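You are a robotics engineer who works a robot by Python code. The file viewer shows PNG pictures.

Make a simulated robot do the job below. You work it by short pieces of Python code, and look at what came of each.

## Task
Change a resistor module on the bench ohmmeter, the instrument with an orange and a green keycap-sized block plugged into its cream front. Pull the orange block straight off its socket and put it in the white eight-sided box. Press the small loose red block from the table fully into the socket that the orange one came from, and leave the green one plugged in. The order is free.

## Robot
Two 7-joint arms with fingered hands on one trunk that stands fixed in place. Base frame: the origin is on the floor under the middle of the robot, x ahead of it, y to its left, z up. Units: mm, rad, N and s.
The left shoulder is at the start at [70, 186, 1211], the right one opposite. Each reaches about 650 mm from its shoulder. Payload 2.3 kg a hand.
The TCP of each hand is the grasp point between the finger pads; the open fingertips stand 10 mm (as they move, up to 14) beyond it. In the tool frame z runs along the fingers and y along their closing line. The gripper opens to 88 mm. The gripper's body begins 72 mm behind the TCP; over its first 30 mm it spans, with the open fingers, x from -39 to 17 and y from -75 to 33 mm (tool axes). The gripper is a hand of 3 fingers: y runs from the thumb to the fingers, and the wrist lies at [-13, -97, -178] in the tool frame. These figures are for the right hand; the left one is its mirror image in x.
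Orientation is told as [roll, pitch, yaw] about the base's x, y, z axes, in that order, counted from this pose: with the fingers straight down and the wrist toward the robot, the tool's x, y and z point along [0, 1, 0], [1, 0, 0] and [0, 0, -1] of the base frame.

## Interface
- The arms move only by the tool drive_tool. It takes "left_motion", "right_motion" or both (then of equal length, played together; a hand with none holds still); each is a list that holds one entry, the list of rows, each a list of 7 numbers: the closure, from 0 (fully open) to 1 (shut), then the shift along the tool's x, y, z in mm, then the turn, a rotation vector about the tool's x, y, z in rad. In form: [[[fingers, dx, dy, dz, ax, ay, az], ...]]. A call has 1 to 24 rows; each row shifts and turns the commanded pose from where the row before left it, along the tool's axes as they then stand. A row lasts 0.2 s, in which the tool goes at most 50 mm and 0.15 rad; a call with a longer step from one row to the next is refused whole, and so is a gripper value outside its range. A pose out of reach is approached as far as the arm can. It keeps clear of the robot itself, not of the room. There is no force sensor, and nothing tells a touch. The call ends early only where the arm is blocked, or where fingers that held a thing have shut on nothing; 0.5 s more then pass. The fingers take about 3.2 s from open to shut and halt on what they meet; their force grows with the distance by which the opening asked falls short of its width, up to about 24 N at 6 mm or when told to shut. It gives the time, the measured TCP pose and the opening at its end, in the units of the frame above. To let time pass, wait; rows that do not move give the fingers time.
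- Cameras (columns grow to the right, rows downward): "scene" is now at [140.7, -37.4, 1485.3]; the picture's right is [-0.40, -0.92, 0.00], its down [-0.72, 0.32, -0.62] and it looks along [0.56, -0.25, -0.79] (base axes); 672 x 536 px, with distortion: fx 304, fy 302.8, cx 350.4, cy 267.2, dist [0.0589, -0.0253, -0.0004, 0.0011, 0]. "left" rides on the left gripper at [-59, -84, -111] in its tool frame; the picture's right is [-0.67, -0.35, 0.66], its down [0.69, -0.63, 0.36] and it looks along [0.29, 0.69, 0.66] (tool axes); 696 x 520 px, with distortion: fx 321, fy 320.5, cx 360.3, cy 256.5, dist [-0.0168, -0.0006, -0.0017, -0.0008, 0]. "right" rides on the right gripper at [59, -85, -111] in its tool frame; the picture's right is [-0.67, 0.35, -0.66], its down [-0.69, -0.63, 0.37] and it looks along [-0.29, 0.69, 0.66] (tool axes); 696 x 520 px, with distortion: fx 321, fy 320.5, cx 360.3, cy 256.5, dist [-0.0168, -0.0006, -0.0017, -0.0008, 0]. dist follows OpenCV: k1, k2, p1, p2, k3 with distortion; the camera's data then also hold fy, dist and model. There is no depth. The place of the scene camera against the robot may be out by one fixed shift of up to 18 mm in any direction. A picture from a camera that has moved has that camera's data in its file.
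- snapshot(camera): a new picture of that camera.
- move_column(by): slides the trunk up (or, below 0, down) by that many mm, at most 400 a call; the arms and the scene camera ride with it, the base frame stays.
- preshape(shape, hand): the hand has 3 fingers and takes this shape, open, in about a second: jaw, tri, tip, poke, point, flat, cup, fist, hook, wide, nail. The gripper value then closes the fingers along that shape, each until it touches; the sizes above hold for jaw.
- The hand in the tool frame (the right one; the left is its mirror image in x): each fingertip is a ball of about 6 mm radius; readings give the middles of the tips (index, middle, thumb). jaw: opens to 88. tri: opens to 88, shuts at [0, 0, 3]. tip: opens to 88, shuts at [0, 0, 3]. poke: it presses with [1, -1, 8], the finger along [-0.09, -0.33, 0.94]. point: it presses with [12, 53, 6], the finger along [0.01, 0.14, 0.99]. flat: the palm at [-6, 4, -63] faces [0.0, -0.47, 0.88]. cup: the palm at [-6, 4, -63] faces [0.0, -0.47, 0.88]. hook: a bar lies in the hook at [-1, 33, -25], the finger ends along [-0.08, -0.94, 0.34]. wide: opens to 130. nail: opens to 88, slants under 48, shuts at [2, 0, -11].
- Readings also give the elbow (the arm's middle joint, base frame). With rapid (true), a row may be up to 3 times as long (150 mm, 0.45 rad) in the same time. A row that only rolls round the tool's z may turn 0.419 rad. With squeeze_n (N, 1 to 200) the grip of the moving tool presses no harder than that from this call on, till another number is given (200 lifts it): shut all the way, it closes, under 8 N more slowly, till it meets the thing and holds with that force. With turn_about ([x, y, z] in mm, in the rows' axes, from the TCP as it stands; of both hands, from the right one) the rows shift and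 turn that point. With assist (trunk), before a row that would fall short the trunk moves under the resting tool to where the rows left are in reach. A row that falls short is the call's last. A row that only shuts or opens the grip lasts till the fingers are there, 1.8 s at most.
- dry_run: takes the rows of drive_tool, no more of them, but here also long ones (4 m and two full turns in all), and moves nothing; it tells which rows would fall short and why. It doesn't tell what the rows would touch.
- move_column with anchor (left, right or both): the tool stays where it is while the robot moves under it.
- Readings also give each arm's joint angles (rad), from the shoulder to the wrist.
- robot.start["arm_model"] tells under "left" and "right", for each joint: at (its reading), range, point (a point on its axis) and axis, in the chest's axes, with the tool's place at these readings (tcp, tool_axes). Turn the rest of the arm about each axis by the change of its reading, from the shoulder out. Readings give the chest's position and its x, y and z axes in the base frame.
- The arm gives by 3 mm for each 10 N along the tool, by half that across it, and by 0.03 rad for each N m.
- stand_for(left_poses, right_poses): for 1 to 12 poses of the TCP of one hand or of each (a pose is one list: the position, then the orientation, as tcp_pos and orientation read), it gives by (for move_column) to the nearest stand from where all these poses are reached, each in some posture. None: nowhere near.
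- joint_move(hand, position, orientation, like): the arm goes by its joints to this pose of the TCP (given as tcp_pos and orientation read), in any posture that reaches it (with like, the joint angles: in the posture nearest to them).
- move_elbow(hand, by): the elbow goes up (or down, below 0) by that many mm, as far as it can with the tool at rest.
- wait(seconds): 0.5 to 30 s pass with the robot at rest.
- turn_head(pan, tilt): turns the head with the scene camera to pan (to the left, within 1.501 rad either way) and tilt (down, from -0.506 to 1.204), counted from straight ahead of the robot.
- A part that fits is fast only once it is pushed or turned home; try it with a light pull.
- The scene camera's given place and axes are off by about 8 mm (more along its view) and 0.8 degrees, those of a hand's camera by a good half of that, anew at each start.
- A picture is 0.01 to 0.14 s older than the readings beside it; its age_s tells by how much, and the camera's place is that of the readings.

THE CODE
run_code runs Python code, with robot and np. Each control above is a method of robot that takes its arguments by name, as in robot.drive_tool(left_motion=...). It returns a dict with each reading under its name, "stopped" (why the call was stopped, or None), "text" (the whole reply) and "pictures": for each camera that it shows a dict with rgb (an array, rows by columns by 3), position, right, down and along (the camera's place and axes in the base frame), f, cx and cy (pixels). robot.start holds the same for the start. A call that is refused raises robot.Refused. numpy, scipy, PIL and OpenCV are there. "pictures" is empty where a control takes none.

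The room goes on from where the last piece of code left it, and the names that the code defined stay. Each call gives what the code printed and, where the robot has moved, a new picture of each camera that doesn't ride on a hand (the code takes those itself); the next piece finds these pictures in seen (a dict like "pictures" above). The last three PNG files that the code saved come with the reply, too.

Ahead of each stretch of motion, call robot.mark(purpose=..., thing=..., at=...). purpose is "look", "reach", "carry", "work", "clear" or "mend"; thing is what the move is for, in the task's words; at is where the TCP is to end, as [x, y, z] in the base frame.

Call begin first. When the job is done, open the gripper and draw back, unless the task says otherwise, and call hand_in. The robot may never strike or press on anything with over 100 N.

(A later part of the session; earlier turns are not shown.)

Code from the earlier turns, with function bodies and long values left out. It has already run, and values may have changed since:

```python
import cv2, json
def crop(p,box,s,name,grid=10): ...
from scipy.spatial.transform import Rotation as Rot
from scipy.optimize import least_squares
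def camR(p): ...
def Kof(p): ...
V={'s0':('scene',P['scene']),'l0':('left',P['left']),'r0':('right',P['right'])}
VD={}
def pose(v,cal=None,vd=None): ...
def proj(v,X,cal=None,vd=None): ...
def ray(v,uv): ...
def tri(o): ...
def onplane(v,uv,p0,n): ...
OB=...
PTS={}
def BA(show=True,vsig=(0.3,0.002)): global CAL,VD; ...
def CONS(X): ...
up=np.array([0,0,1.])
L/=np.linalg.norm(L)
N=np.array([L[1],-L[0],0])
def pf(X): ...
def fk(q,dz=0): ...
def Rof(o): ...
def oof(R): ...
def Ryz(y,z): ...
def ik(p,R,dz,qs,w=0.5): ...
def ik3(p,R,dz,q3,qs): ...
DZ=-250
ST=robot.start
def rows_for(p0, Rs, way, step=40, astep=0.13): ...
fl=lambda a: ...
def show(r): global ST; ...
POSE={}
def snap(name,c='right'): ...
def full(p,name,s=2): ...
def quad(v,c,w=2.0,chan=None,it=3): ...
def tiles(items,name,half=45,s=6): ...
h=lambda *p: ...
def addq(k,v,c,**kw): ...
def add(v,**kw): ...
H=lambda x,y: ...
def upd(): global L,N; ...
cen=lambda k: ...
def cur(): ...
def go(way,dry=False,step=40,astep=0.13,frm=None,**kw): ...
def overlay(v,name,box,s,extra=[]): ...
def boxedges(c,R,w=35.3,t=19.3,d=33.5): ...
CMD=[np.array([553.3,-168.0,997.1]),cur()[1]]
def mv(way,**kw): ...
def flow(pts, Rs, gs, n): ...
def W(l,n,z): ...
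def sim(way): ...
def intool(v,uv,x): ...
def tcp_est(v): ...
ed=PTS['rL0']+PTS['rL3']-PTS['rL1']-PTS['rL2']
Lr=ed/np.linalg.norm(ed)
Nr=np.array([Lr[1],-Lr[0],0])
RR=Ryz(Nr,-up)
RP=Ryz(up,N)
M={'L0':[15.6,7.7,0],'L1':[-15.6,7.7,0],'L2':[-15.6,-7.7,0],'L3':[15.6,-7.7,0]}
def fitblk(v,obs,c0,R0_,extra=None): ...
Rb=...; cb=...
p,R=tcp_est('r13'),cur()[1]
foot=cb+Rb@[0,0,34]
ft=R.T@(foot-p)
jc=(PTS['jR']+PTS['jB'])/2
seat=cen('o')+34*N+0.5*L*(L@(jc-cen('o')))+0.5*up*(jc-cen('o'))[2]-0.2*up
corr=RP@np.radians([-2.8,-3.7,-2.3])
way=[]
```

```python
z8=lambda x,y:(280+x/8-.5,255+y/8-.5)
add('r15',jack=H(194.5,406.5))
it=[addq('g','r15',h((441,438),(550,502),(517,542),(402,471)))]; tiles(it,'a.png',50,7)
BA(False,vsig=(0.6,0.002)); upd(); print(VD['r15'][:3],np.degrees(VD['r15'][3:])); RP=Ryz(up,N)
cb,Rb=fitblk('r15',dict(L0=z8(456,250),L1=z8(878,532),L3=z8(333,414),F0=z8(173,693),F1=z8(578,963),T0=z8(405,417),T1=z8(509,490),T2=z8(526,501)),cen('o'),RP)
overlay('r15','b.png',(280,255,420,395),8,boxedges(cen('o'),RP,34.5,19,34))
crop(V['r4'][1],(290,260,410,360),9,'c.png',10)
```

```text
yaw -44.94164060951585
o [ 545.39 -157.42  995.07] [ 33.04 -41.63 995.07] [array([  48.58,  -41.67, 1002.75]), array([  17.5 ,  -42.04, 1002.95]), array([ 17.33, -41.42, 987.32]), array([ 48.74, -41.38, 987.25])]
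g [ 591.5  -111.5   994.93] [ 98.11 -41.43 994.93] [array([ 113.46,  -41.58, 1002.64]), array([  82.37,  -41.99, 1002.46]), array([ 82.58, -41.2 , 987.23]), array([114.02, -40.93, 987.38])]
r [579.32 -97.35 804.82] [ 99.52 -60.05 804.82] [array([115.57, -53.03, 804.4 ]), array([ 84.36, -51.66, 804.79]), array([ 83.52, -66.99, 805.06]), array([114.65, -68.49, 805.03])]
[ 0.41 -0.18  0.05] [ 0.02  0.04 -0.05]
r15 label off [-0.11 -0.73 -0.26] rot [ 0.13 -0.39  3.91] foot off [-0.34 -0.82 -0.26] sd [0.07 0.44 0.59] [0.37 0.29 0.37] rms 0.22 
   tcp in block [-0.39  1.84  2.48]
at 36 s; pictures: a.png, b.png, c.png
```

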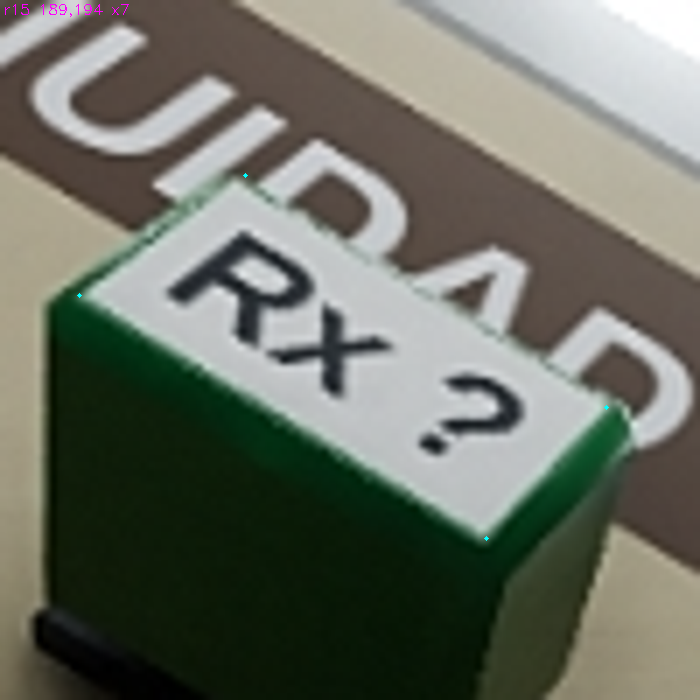

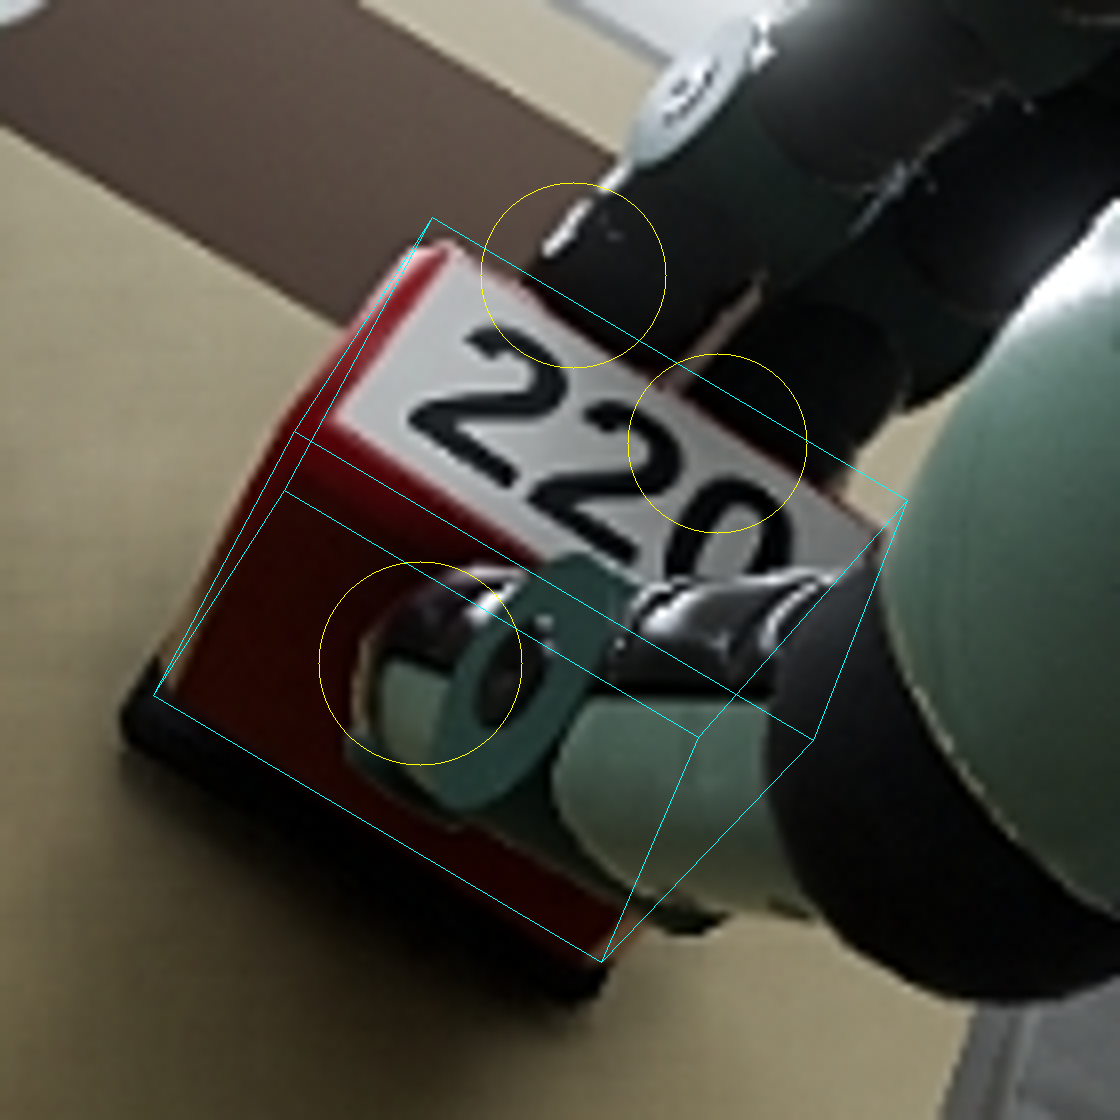

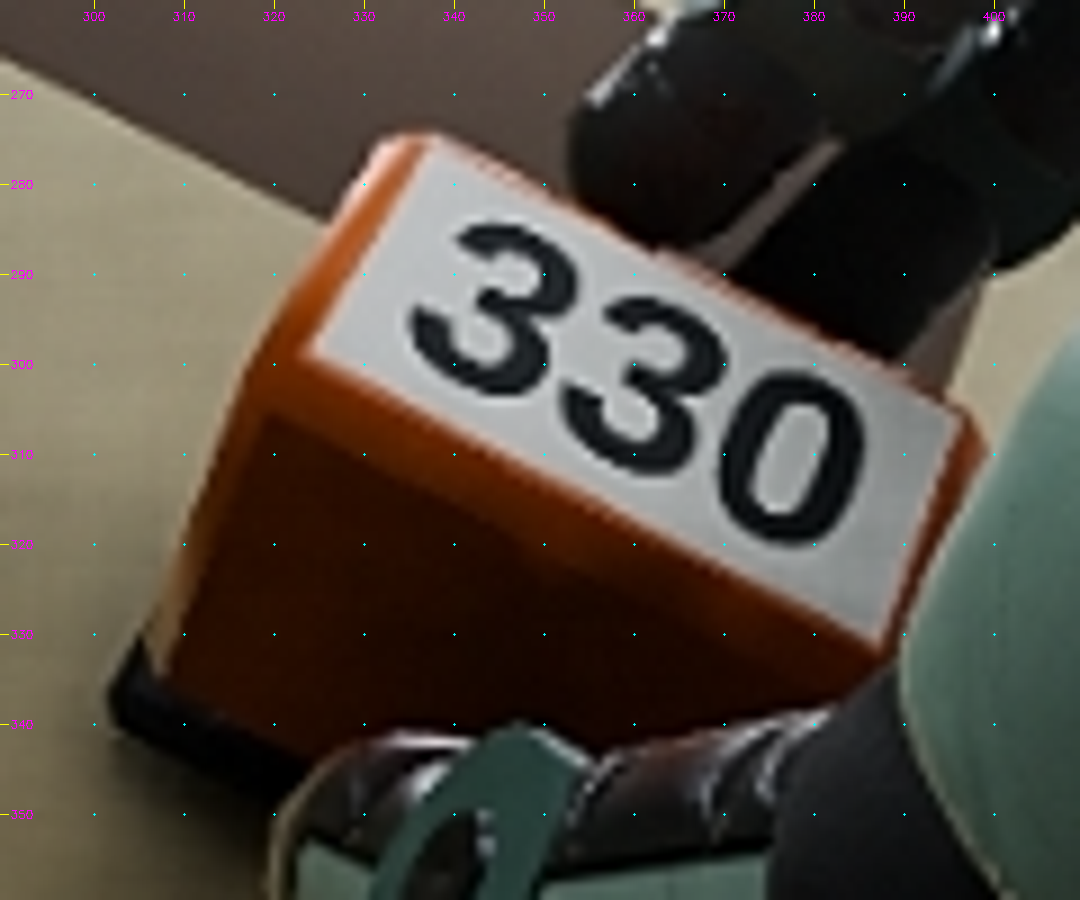

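```python
Rc=Rot.from_rotvec(-np.radians(3.9)*N).as_matrix()
p1=cb+Rc@(CMD[0]-cb)+0.7*up+0.2*L; R1=Rc@CMD[1]
r=mv([(p1,R1,1,2),(p1+3*N,R1,1,3)])
full(snap('r16'),'a.png'); snap('s16','scene'); overlay('r16','b.png',(280,255,420,395),8,boxedges(cen('o'),RP,34.5,19,34))
```

```text
5 rows: every row is in reach
t 36.8 stopped None pos [548.1, -161.6, 997.3] pf [ 31.99 -36.76 997.3 ] ori [-1.677, -1.46, 1.279] w 15.7 
 q [2.147, 0.098, 0.394, 1.744, 0.108, 1.892, -0.679] elbow [274.0, -199.8, 1067.5] chest [1.5, 4.1, 960.1] tips [[5.9, 12.4, 2.3], [-9.0, 10.0, 3.3], [1.5, -16.0, 1.1]]
 target [ 551.15 -162.8   996.53] rot err deg [ 0.08 -0.28  0.23]
at 37 s; pictures: scene, a.png, b.png
```

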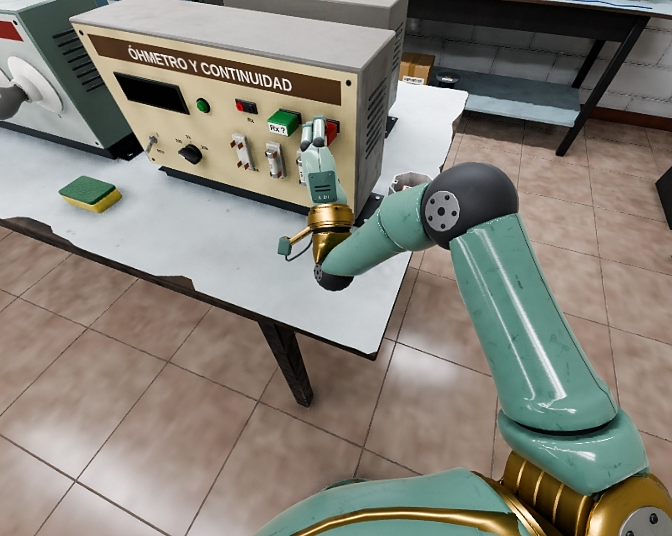

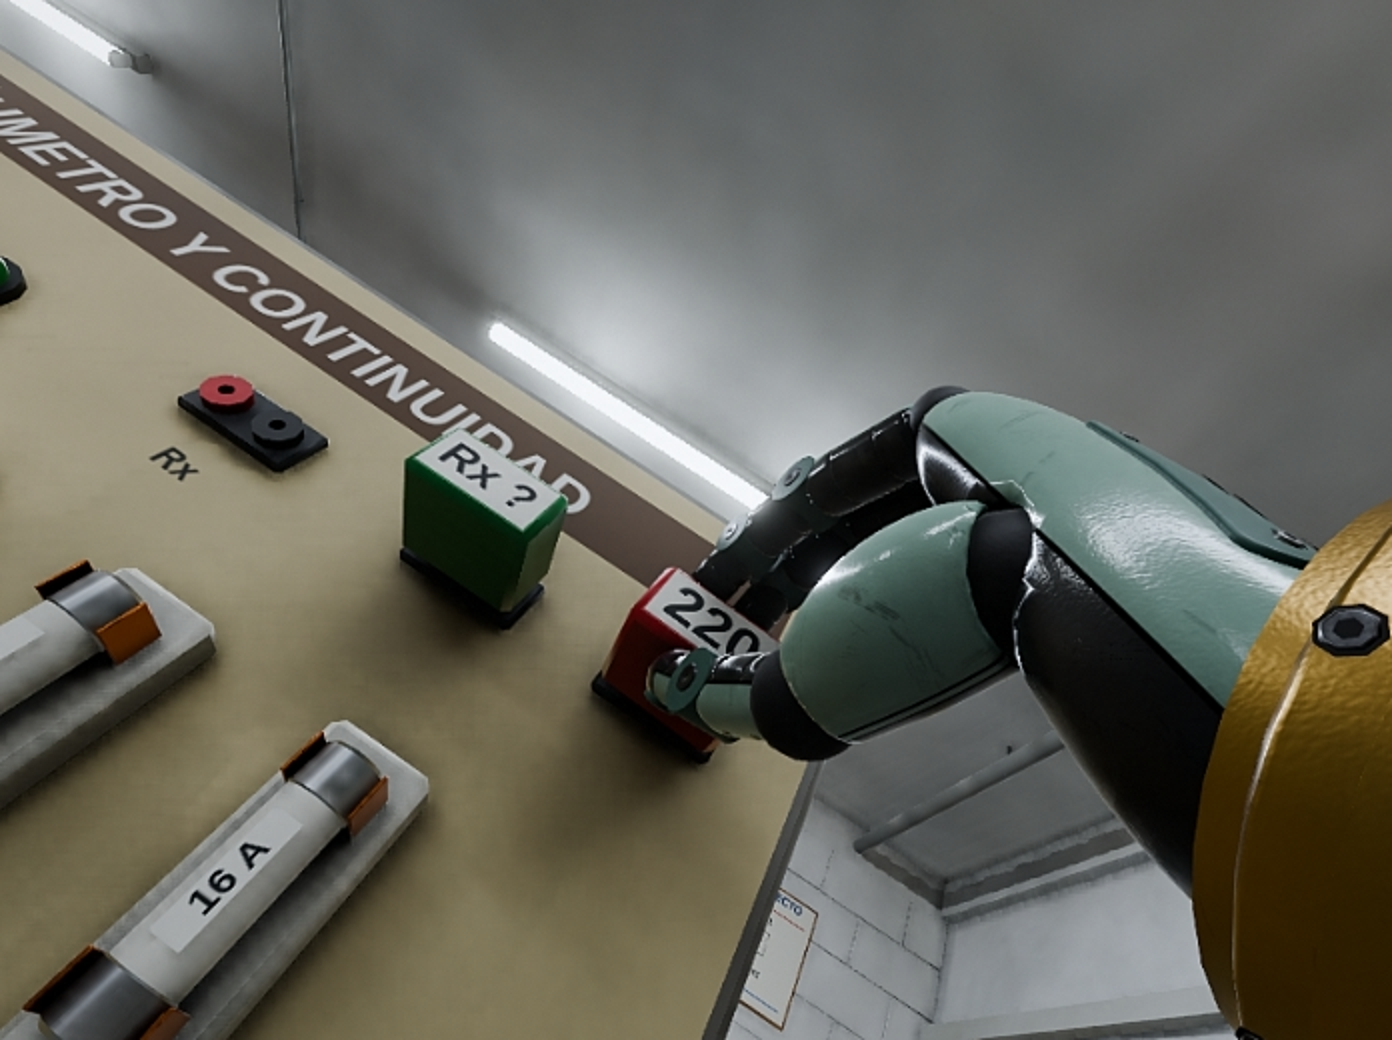

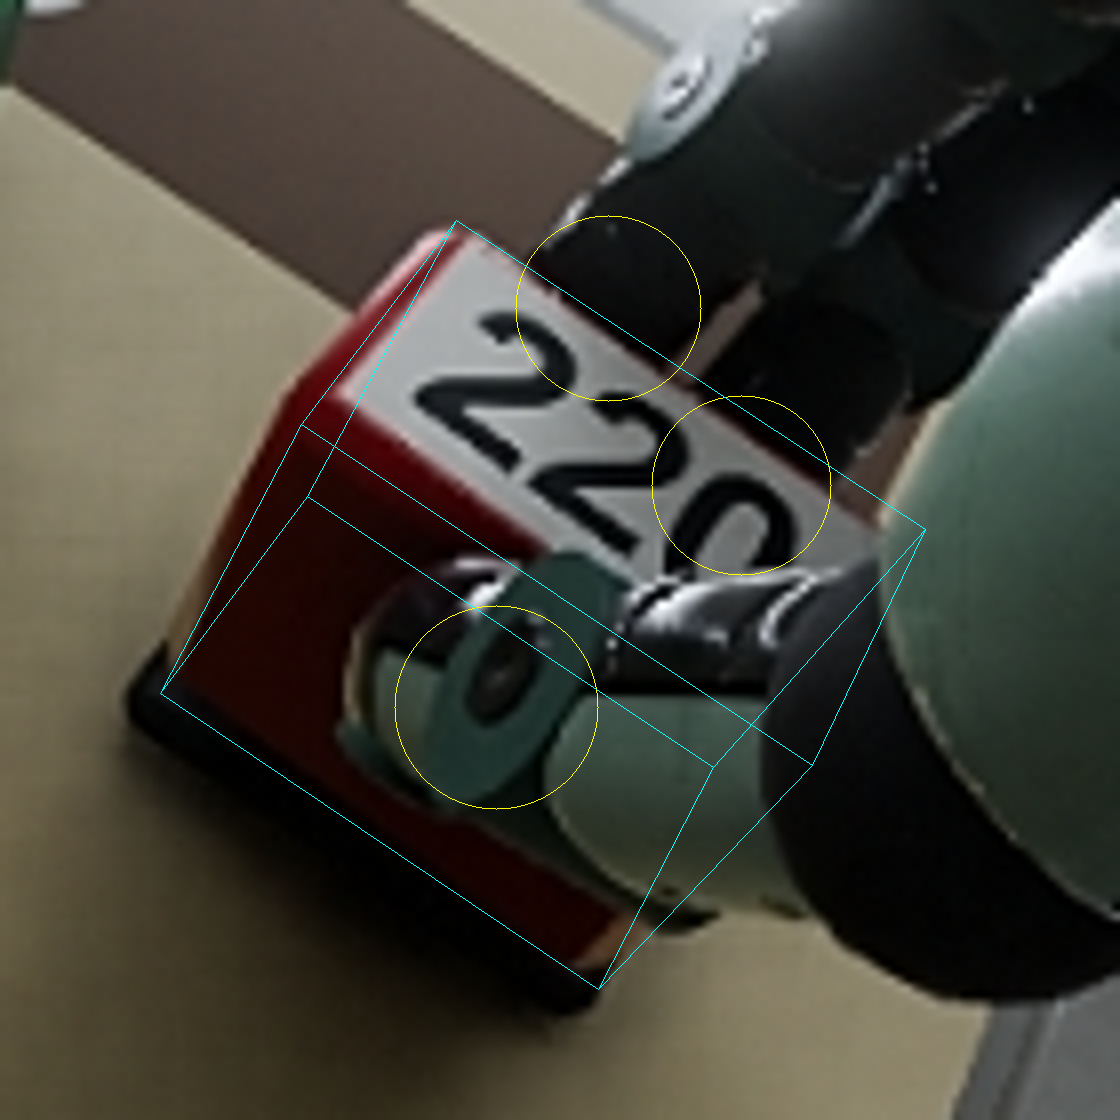

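```python
def refg(v,c,jack):
    c=quad(v,c)
    for i in(2,3): OB[f'gL{i}'][v]=tuple(c[i])
    add(v,jack=jack); return (v,c)
for i in(0,1): OB[f'gL{i}'].pop('r15')
tiles([refg('r16',h((459,428),(560,495),(523,531),(414,458)),H(226.5,389.5))],'a.png',50,7)
BA(False,vsig=(0.6,0.002)); upd(); print(VD['r16'][:3],np.degrees(VD['r16'][3:])); RP=Ryz(up,N)
fitblk('r15',dict(L0=z8(456,250),L1=z8(878,532),L3=z8(333,414),F0=z8(173,693),F1=z8(578,963),T0=z8(405,417),T1=z8(509,490),T2=z8(526,501)),cen('o'),RP)
cb,Rb=fitblk('r16',dict(L0=z8(471,234),L1=z8(884,532),L3=z8(337,393),F0=z8(178,680),F1=z8(572,966),T0=z8(411,399),T1=z8(512,476),T2=z8(527,488)),cen('o'),RP)
fitblk('r4',dict(L0=(338.3,274.9),L1=(396.3,305.3),L2=(387.3,331.6),L3=(323.7,298.9),F0=(307.8,334.8)),cen('o'),RP)
overlay('r16','b.png',(280,255,420,395),8,boxedges(cen('o'),RP,34.5,19,34))
overlay('s16','c.png',(290,95,350,155),14,boxedges(cen('o'),RP,34.5,19,34))
```

```text
yaw -44.945389087286024
o [ 545.48 -157.12  994.97] [ 33.05 -41.61 994.97] [array([  48.59,  -41.66, 1002.66]), array([  17.51,  -42.02, 1002.85]), array([ 17.34, -41.39, 987.22]), array([ 48.76, -41.36, 987.15])]
g [ 591.62 -111.19  994.84] [ 98.15 -41.4  994.84] [array([ 113.58,  -41.41, 1002.53]), array([  82.31,  -42.18, 1002.4 ]), array([ 82.63, -41.15, 987.13]), array([114.08, -40.87, 987.29])]
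r [579.39 -97.05 804.75] [ 99.52 -60.05 804.75] [array([115.58, -53.02, 804.32]), array([ 84.35, -51.67, 804.74]), array([ 83.5 , -67.  , 804.99]), array([114.66, -68.49, 804.94])]
[ 0.11  0.71 -0.04] [-0.06 -0.01 -0.04]
r15 label off [ 0.   -0.73  0.  ] rot [ 0.12 -0.34  3.95] foot off [-0.19 -0.81  0.  ] sd [0.07 0.44 0.59] [0.37 0.29 0.37] rms 0.22 
   tcp in block [-0.64  2.05  2.49]
r16 label off [ 0.16 -0.1   0.5 ] rot [ 0.59 -0.52  2.81] foot off [-0.14 -0.46  0.5 ] sd [0.07 0.44 0.58] [0.38 0.29 0.37] rms 0.3 
   tcp in block [-0.55  2.6   3.32]
r4 label off [-0.15  0.14  0.41] rot [-0.32  0.15 -0.05] foot off [-0.06  0.33  0.41] sd [0.09 0.37 0.51] [0.44 0.4  0.41] rms 0.24 
   tcp in block [-1.4   1.56 12.01]
at 37 s; pictures: a.png, b.png, c.png
```

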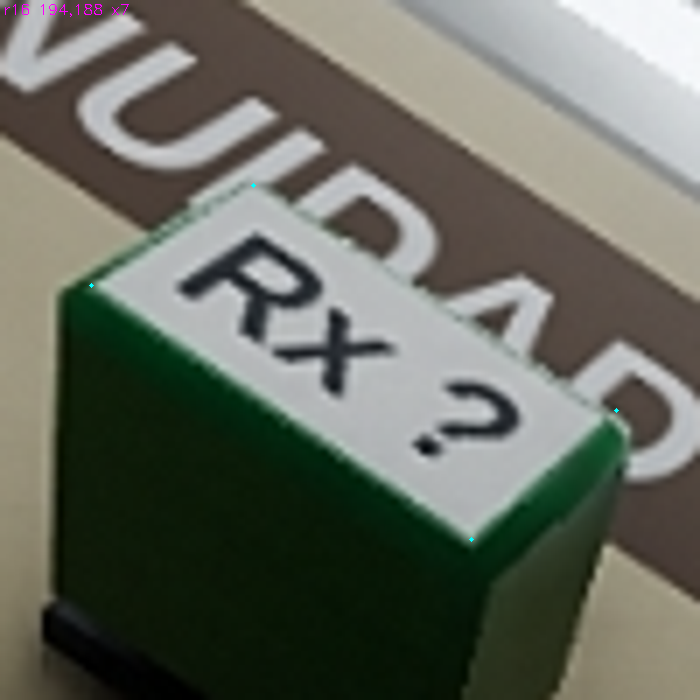

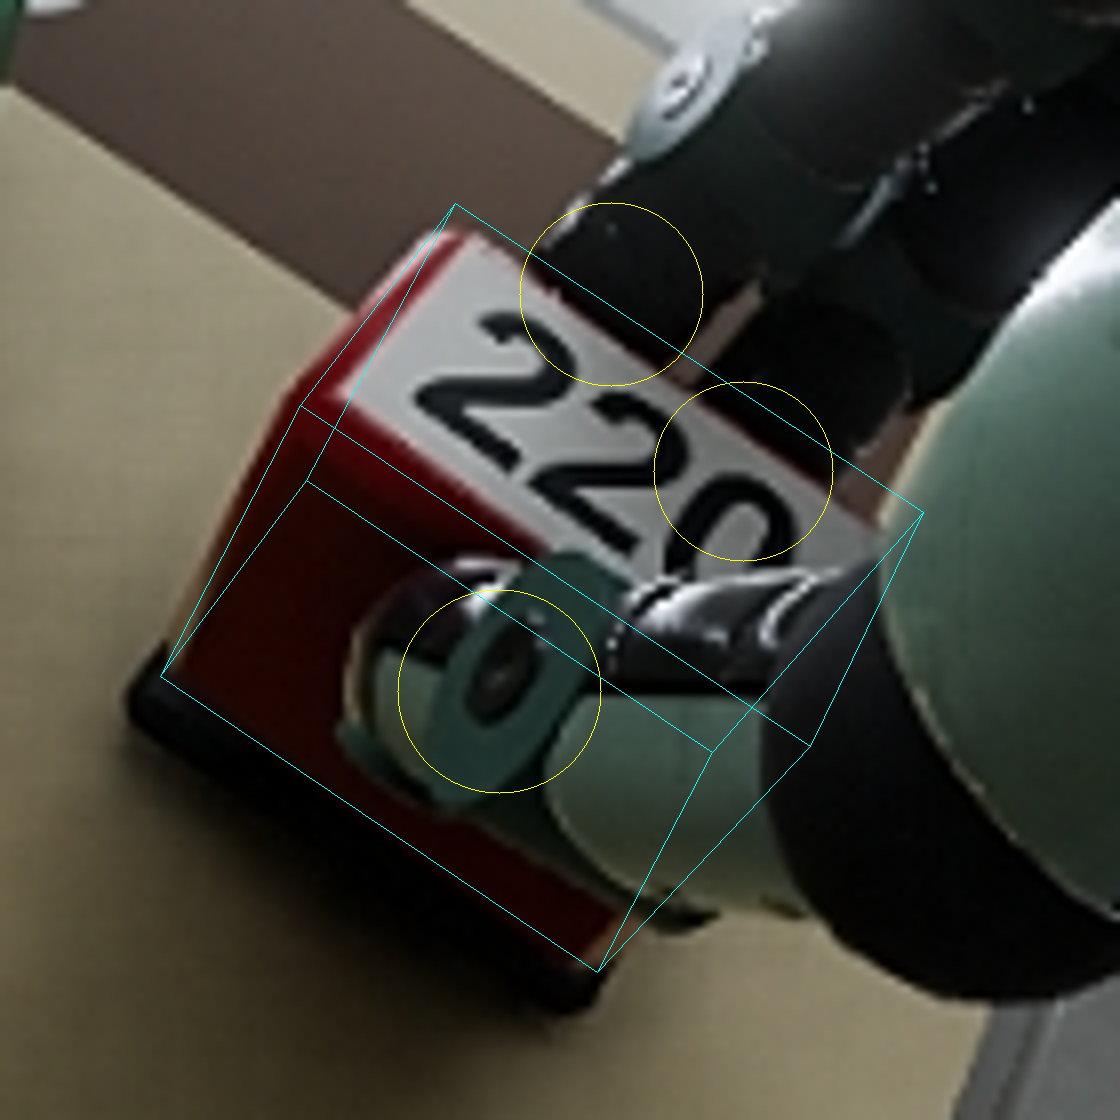

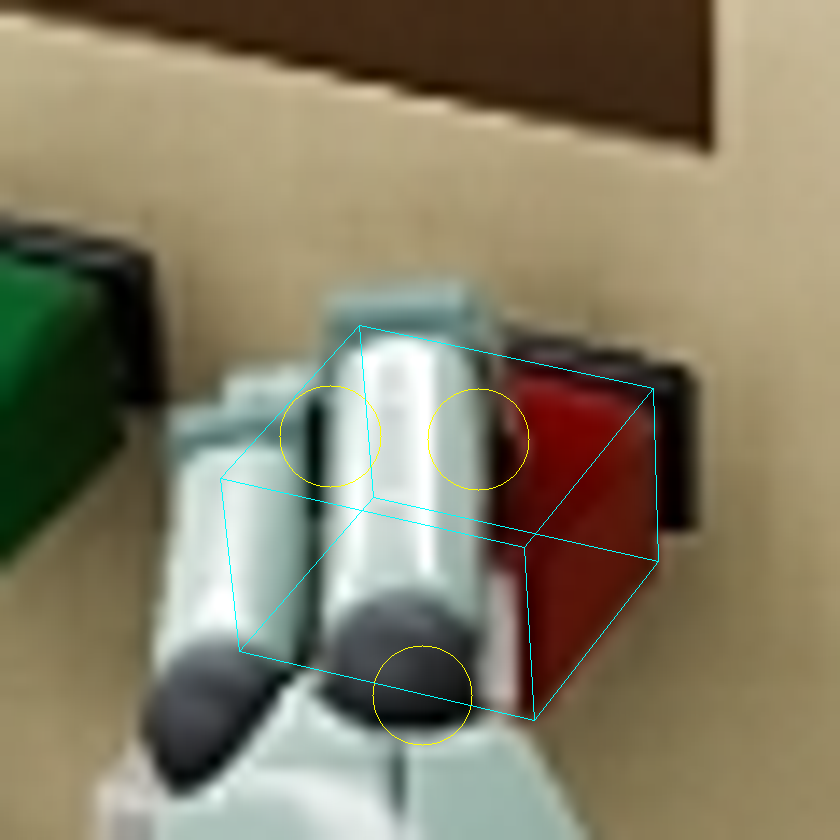

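```python
pPress=CMD[0].copy()
robot.mark(purpose='work',thing='red block',at=fl(pPress-8*N))
r=mv([(pPress-8*N,CMD[1],1,4)])
full(snap('r17'),'a.png'); snap('s17','scene'); overlay('r17','b.png',(280,255,420,395),8,boxedges(cen('o'),RP,34.5,19,34))
```

```text
4 rows: every row is in reach
t 38.0 stopped None pos [547.2, -158.7, 996.1] pf [ 33.15 -39.28 996.1 ] ori [-1.651, -1.462, 1.253] w 15.8 
 q [2.161, 0.094, 0.403, 1.772, 0.119, 1.913, -0.686] elbow [269.7, -197.4, 1070.8] chest [4.8, 1.1, 959.2] tips [[4.9, 12.9, 3.1], [-9.0, 11.3, 3.8], [1.5, -16.0, 1.1]]
 target [ 545.49 -157.15  996.53] rot err deg [ 0.23 -0.16  0.22]
at 38 s; pictures: scene, a.png, b.png
```

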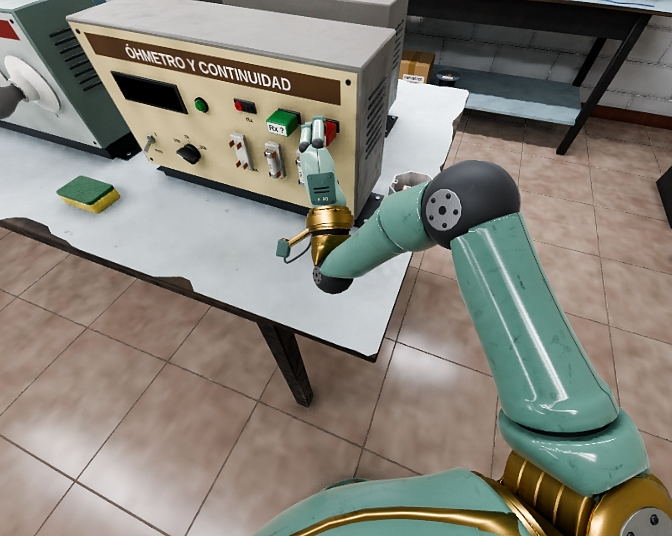

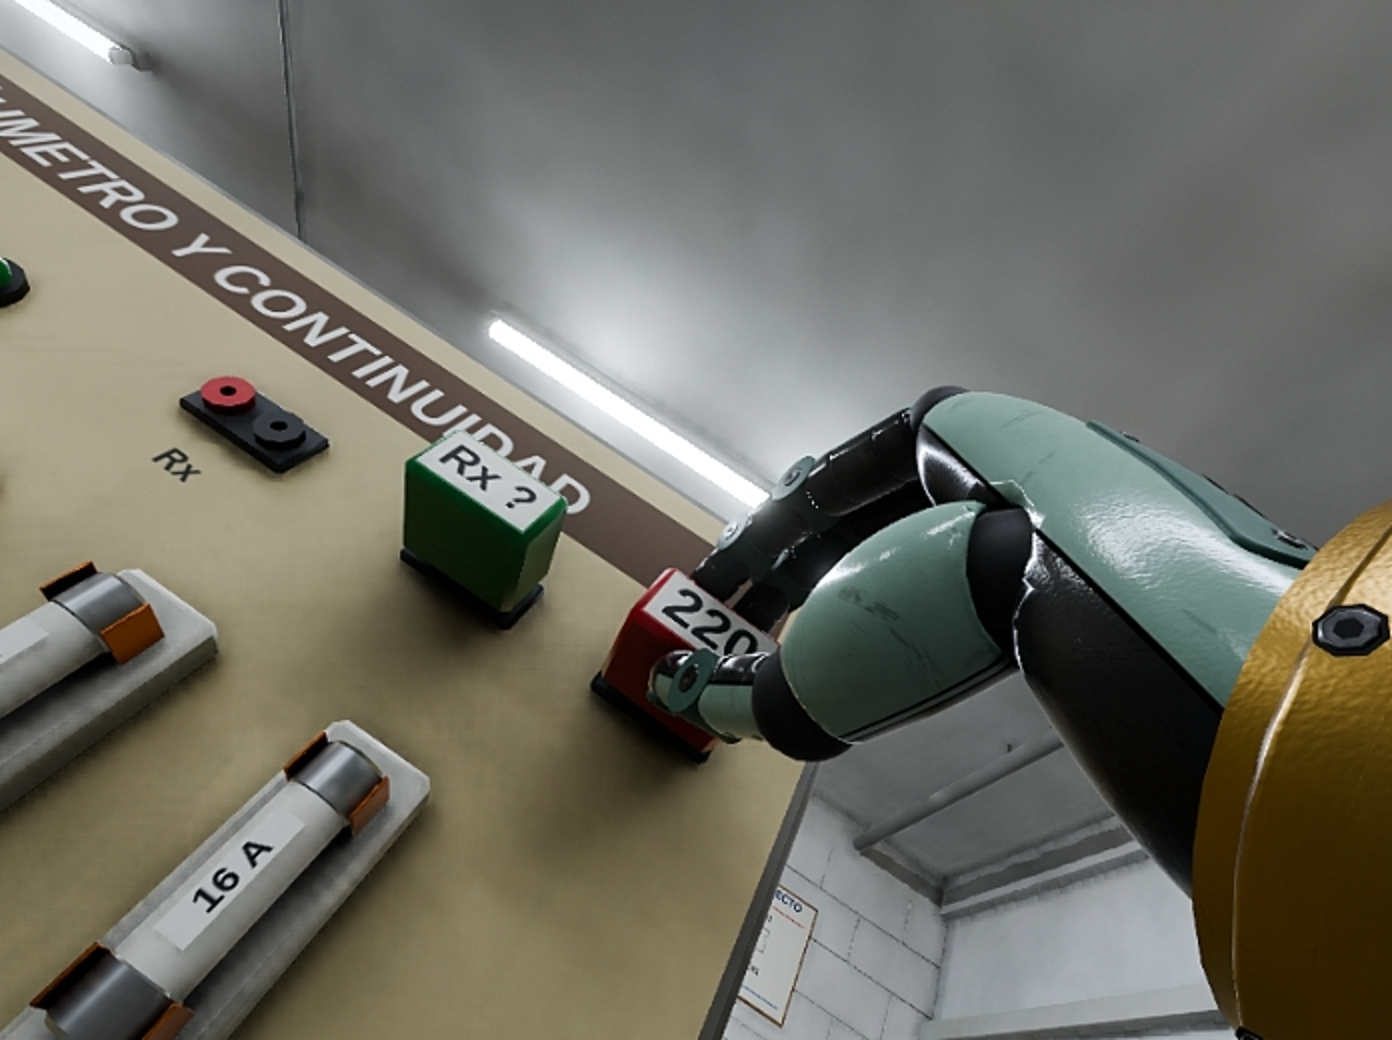

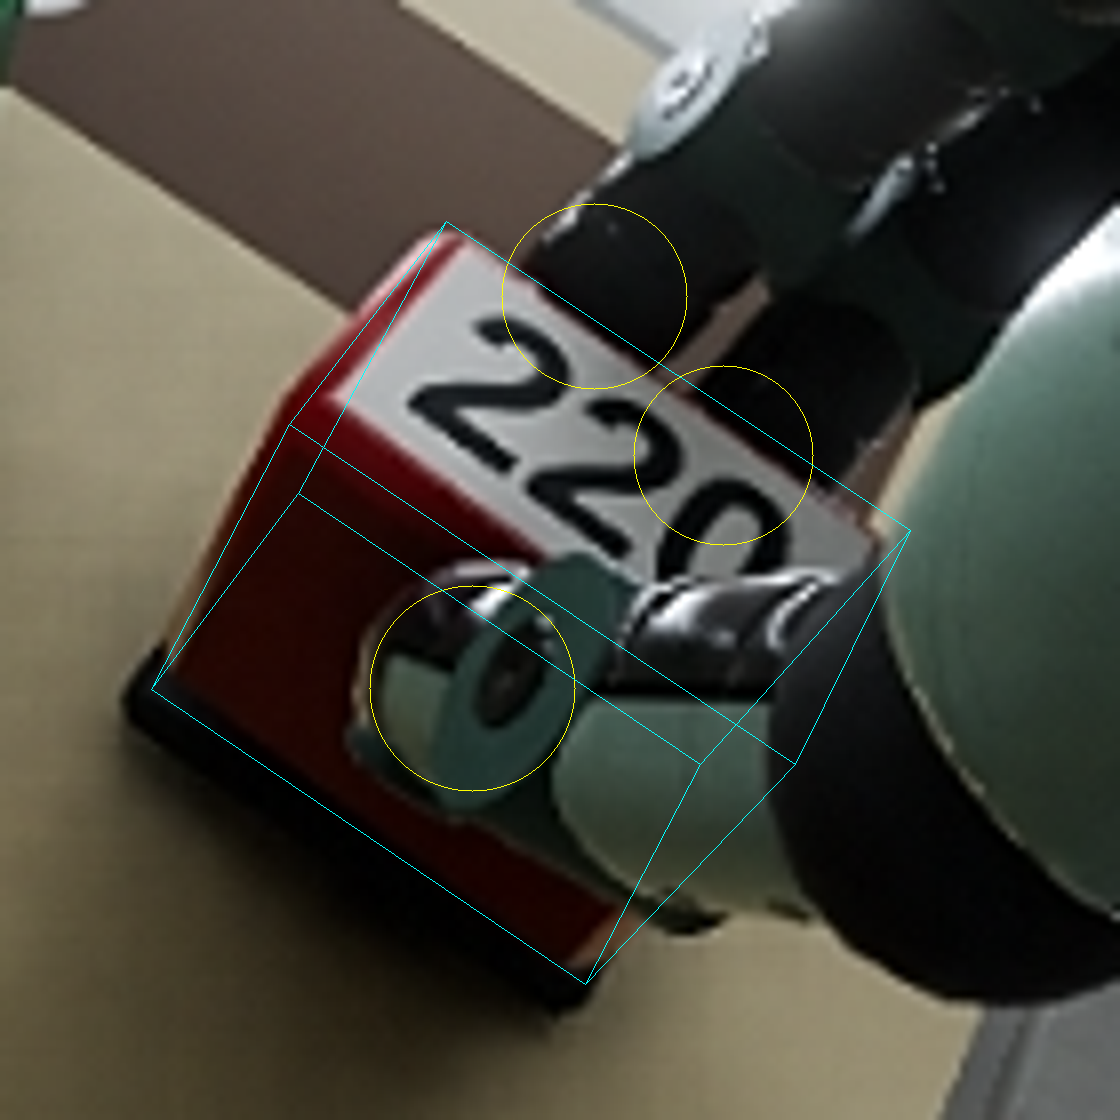

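```python
robot.mark(purpose='work',thing='red block',at=fl(pPress-10*N))
r=mv([(pPress-10*N,CMD[1],1,2)])
snap('r18'); snap('s18','scene'); overlay('r18','b.png',(280,255,420,395),8)
def track(a,b,pts,w=15):
    g=lambda v:cv2.cvtColor(V[v][1]['rgb'],cv2.COLOR_RGB2GRAY).astype(np.float32)
    A,B=g(a),g(b);out={}
    for n,(x,y) in pts.items():
        x,y=int(x),int(y); T=A[y-w:y+w,x-w:x+w]; Wm=np.array([[1,0,x-w],[0,1,y-w]],np.float32)
        _,Wm=cv2.findTransformECC(T,B,Wm,cv2.MOTION_TRANSLATION,(3,100,1e-6),None,3); out[n]=(Wm[:,2]-[x-w,y-w]).round(2)
    return out
pp={'green':(243,240),'jack':(125,205),'red label':(343,303),'fuse':(175,385)}
print(track('r16','r17',pp,10)); print(track('r17','r18',pp,10))
ps={'text':(230,60),'green':(275,128),'screw':(346,82)}
for a,b in[('s13','s16'),('s13','s17'),('s13','s18'),('s6','s4')]: print(a,b,track(a,b,ps,10))
```

```text
2 rows: every row is in reach
t 38.5 stopped None pos [547.1, -158.2, 996.1] pf [ 33.43 -39.7  996.1 ] ori [-1.654, -1.464, 1.256] w 15.8 
 q [2.164, 0.091, 0.407, 1.778, 0.122, 1.92, -0.689] elbow [269.7, -197.4, 1070.8] chest [7.1, 2.6, 961.0] tips [[4.9, 12.9, 3.1], [-9.0, 11.3, 3.8], [1.0, -16.6, 1.7]]
 target [ 544.08 -155.74  996.53] rot err deg [ 0.34 -0.21  0.22]
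{'green': array([0.14, 0.82]), 'jack': array([0.79, 0.65]), 'red label': array([-0.7 ,  0.57]), 'fuse': array([0.53, 0.11])}
{'green': array([0.42, 0.9 ]), 'jack': array([0.21, 0.76]), 'red label': array([0.14, 0.81]), 'fuse': array([0.48, 1.06])}
s13 s16 {'text': array([2.71, 0.94]), 'green': array([1.68, 0.03]), 'screw': array([1.22, 0.72])}
s13 s17 {'text': array([ 0.94, -0.03]), 'green': array([ 0.67, -0.02]), 'screw': array([0.78, 0.11])}
s13 s18 {'text': array([ 0.28, -0.38]), 'green': array([ 0.22, -0.12]), 'screw': array([ 0.57, -0.12])}
s6 s4 {'text': array([ 0.09, -0.08]), 'green': array([-0.25, -0.03]), 'screw': array([-0.12,  0.02])}
at 38 s; pictures: scene, b.png
```

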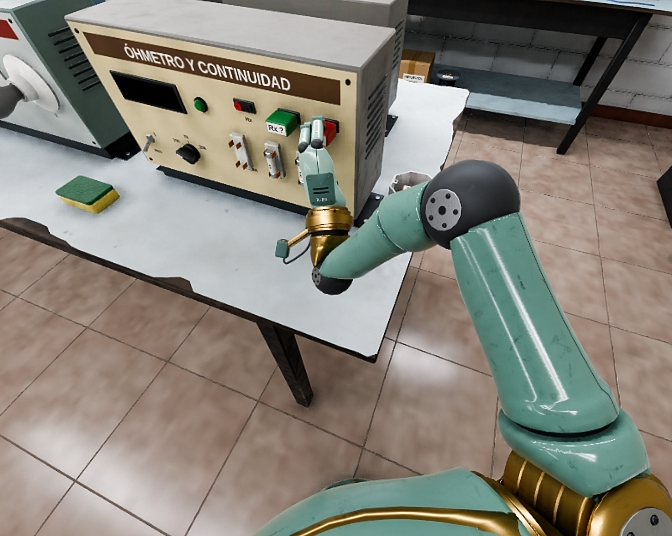

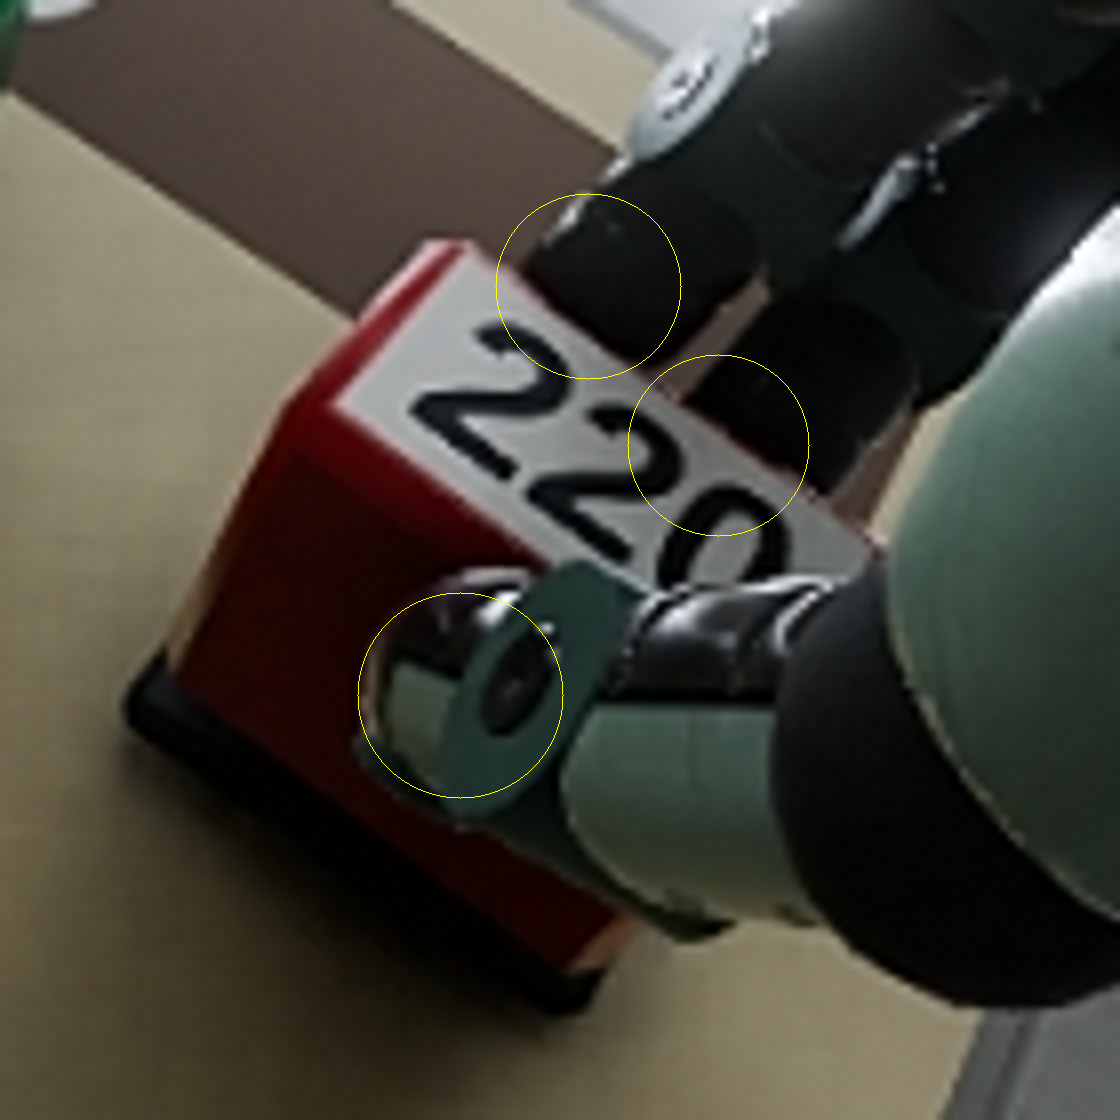

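```python
QQ={'r4':([1.852,0.475,0.922,1.733,-0.422,1.815,-1.07]),'r5':[1.845,0.471,0.92,1.724,-0.426,1.813,-1.066],'r6':[1.854,0.407,0.939,1.857,-0.403,1.974,-1.154],
'r13':[2.157,0.087,0.494,1.854,0.133,2.025,-0.635],'r15':[2.115,0.091,0.422,1.717,0.117,1.948,-0.656],'r16':[2.147,0.098,0.394,1.744,0.108,1.892,-0.679],'r17':[2.161,0.094,0.403,1.772,0.119,1.913,-0.686],'r18':[2.164,0.091,0.407,1.778,0.122,1.92,-0.689]}
for v,q in QQ.items():
    a=pf(fk(np.array(q),DZ)[0]); b=pf(0.5*(POSE[v][0]+tcp_est(v))); s='s'+v[1:]
    print(v,'arm only',a,'measured',b,'diff',b-a,'head',V[s][1]['position'] if s in V else None)
print(ST['chest axes'])
def headshift(a,b):
    g=lambda v:cv2.cvtColor(V[v][1]['rgb'],cv2.COLOR_RGB2GRAY)
    A,B=g(a),g(b); m=np.zeros_like(A); m[30:175,90:270]=255
    p0=cv2.goodFeaturesToTrack(A,80,.02,5,mask=m); p1,st,_=cv2.calcOpticalFlowPyrLK(A,B,p0,None); return np.median((p1-p0)[st[:,0]==1,0],0)
for b in('s2','s3','s4','s6','s10','s15','s16','s17','s18'): print(b,headshift('s13',b))
print(track('r13','r18',{'thumb':(347,340),'idx':(363,265),'thenar':(410,345)},10),track('r15','r18',{'thumb':(347,340),'idx':(363,265),'thenar':(410,345)},10),track('r16','r18',{'thumb':(347,340),'idx':(363,265)},10),track('r17','r18',{'thumb':(347,340),'idx':(363,265)},10))
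```

```text
r4 arm only [ 28.19 -34.16 999.23] measured [ 31.31 -28.68 996.77] diff [ 3.12  5.47 -2.46] head [ 141.5  -37.1 1235.1]
r5 arm only [ 29.36 -33.81 997.12] measured [ 32.77 -27.93 995.66] diff [ 3.41  5.88 -1.45] head None
r6 arm only [ 28.07 -75.47 996.39] measured [ 32.24 -70.16 993.82] diff [ 4.18  5.31 -2.57] head [ 141.3  -36.9 1235.1]
r13 arm only [ 27.15 -72.1  999.81] measured [ 31.7  -67.34 996.94] diff [ 4.55  4.76 -2.87] head [ 141.3  -36.5 1234.7]
r15 arm only [ 27.67 -40.79 998.03] measured [ 33.06 -39.05 996.02] diff [ 5.39  1.74 -2.01] head [ 139.3  -34.  1235.1]
r16 arm only [ 29.13 -37.26 996.86] measured [ 32.12 -37.18 997.35] diff [2.98 0.08 0.49] head [ 136.2  -32.4 1235.4]
r17 arm only [ 27.21 -42.76 999.15] measured [ 32.94 -39.36 996.83] diff [ 5.73  3.39 -2.33] head [ 141.6  -35.1 1234.7]
r18 arm only [  27.24  -44.9  1000.07] measured [ 32.96 -39.23 996.99] diff [ 5.72  5.67 -3.08] head [ 143.3  -36.3 1234.5]
[[1.0, -0.0002, -0.0065], [0.0002, 1.0, -0.001], [0.0065, 0.001, 1.0]]
s2 [-0.39  0.39]
s3 [-0.23  0.32]
s4 [-0.16  0.33]
s6 [-0.06  0.36]
s10 [-0.42 -0.36]
s15 [1.51 0.21]
s16 [2.41 0.66]
s17 [ 0.76 -0.07]
s18 [-0.01 -0.29]
{'thumb': array([-0.75,  2.67]), 'idx': array([ 4.8 , -2.77]), 'thenar': array([ 0.51, -0.75])} {'thumb': array([1.17, 0.68]), 'idx': array([ 0.25, -1.08]), 'thenar': array([1.3 , 0.65])} {'thumb': array([1.9 , 1.32]), 'idx': array([-0.51,  0.54])} {'thumb': array([0.9 , 0.92]), 'idx': array([-0.24,  0.29])}
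at 38 s; pictures: none, as the robot has not moved
```

```python
robot.mark(purpose='work',thing='red block',at=fl(pPress-11.5*N))
r=mv([(pPress-11.5*N,CMD[1],1,2)])
snap('r19'); snap('s19','scene'); overlay('r19','b.png',(280,255,420,395),8)
pp['plate']=(300,346)
print(track('r18','r19',pp,10)); print(headshift('s13','s19'),V['s19'][1]['position'])
a=pf(fk(np.array(ST['right_joint angles']),DZ)[0]); b=pf(0.5*(POSE['r19'][0]+tcp_est('r19'))); print(a,b,b-a)
```

```text
2 rows: every row is in reach
t 39.9 stopped None pos [542.9, -155.6, 995.0] pf [ 32.3  -44.51 995.  ] ori [-1.642, -1.461, 1.243] w 14.0 
 q [2.161, 0.086, 0.41, 1.785, 0.126, 1.929, -0.693] elbow [271.6, -196.1, 1069.4] chest [5.0, 0.5, 960.5] tips [[5.0, 11.3, 3.8], [-9.8, 12.0, 2.9], [-2.2, -16.2, 3.0]]
 target [ 543.01 -154.68  996.53] rot err deg [ 0.2  -0.08  0.16]
Traceback (most recent call last):
  File "code44", line 6, in <module>
    print(track('r18','r19',pp,10)); print(headshift('s13','s19'),V['s19'][1]['position'])
          ~~~~~^^^^^^^^^^^^^^^^^^^
  File "code42", line 10, in track
    _,Wm=cv2.findTransformECC(T,B,Wm,cv2.MOTION_TRANSLATION,(3,100,1e-6),None,3); out[n]=(Wm[:,2]-[x-w,y-w]).round(2)
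         ~~~~~~~~~~~~~~~~~~~~^^^^^^^^^^^^^^^^^^^^^^^^^^^^^^^^^^^^^^^^^^^^^^^^^^^
cv2.error: OpenCV(4.12.0) /io/opencv/modules/video/src/ecc.cpp:589: error: (-7:Iterations do not converge) The algorithm stopped before its convergence. The correlation is going to be minimized. Images may be uncorrelated or non-overlapped in function 'findTransformECC'
at 40 s; pictures: scene, b.png
```

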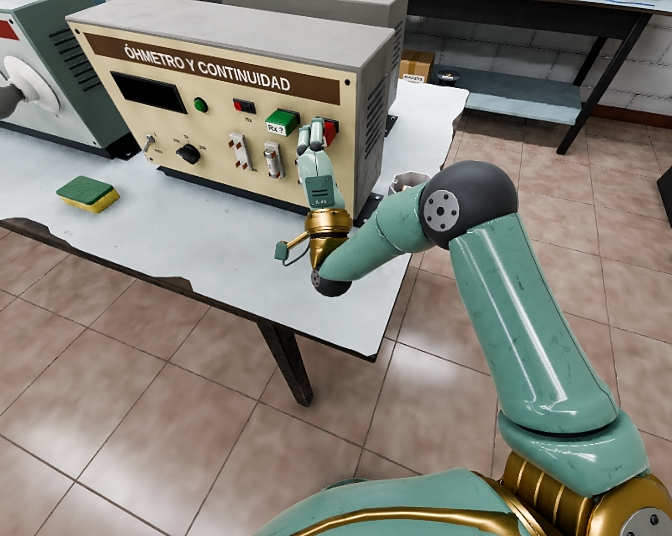

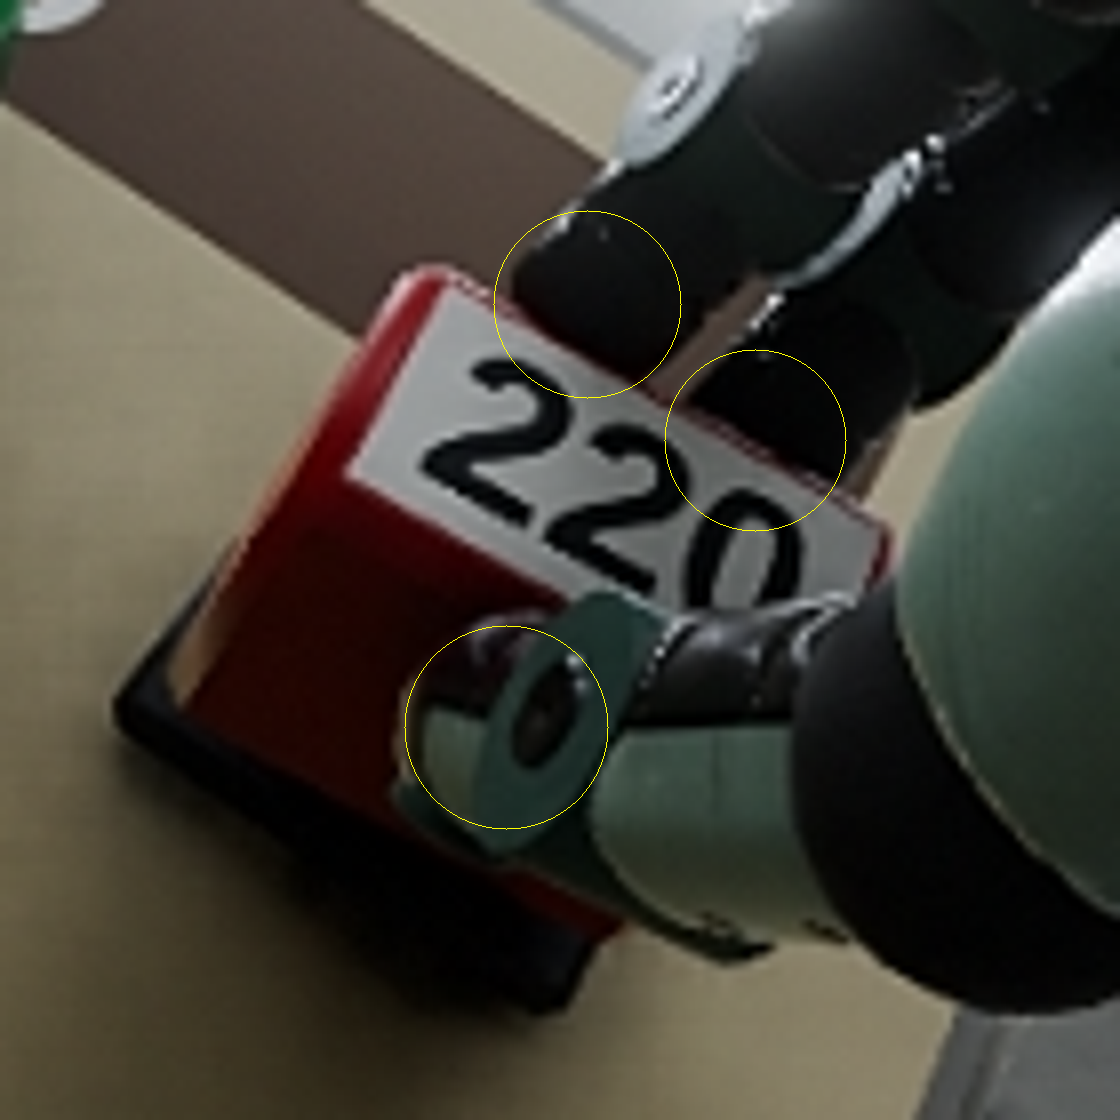

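```python
print(track('r18','r19',{'green':(243,240),'jack':(125,205),'fuse':(175,385)},12))
full(V['r19'][1],'a.png'); crop(V['r19'][1],(290,275,400,385),10,'b.png',10); crop(V['s19'][1],(295,105,350,155),16,'c.png',10)
print(headshift('s13','s19'),V['s19'][1]['position'])
a=pf(fk(np.array(ST['right_joint angles']),DZ)[0]); b=pf(0.5*(POSE['r19'][0]+tcp_est('r19'))); print(a,b,b-a)
```

```text
{'green': array([0.1 , 2.58]), 'jack': array([2.53, 2.82]), 'fuse': array([ 1.21, -0.74])}
[ 0.11 -0.08] [ 141.4  -36.4 1234.7]
[ 27.41 -47.34 998.03] [ 32.09 -43.52 995.7 ] [ 4.68  3.82 -2.32]
at 40 s; pictures: a.png, b.png, c.png
```

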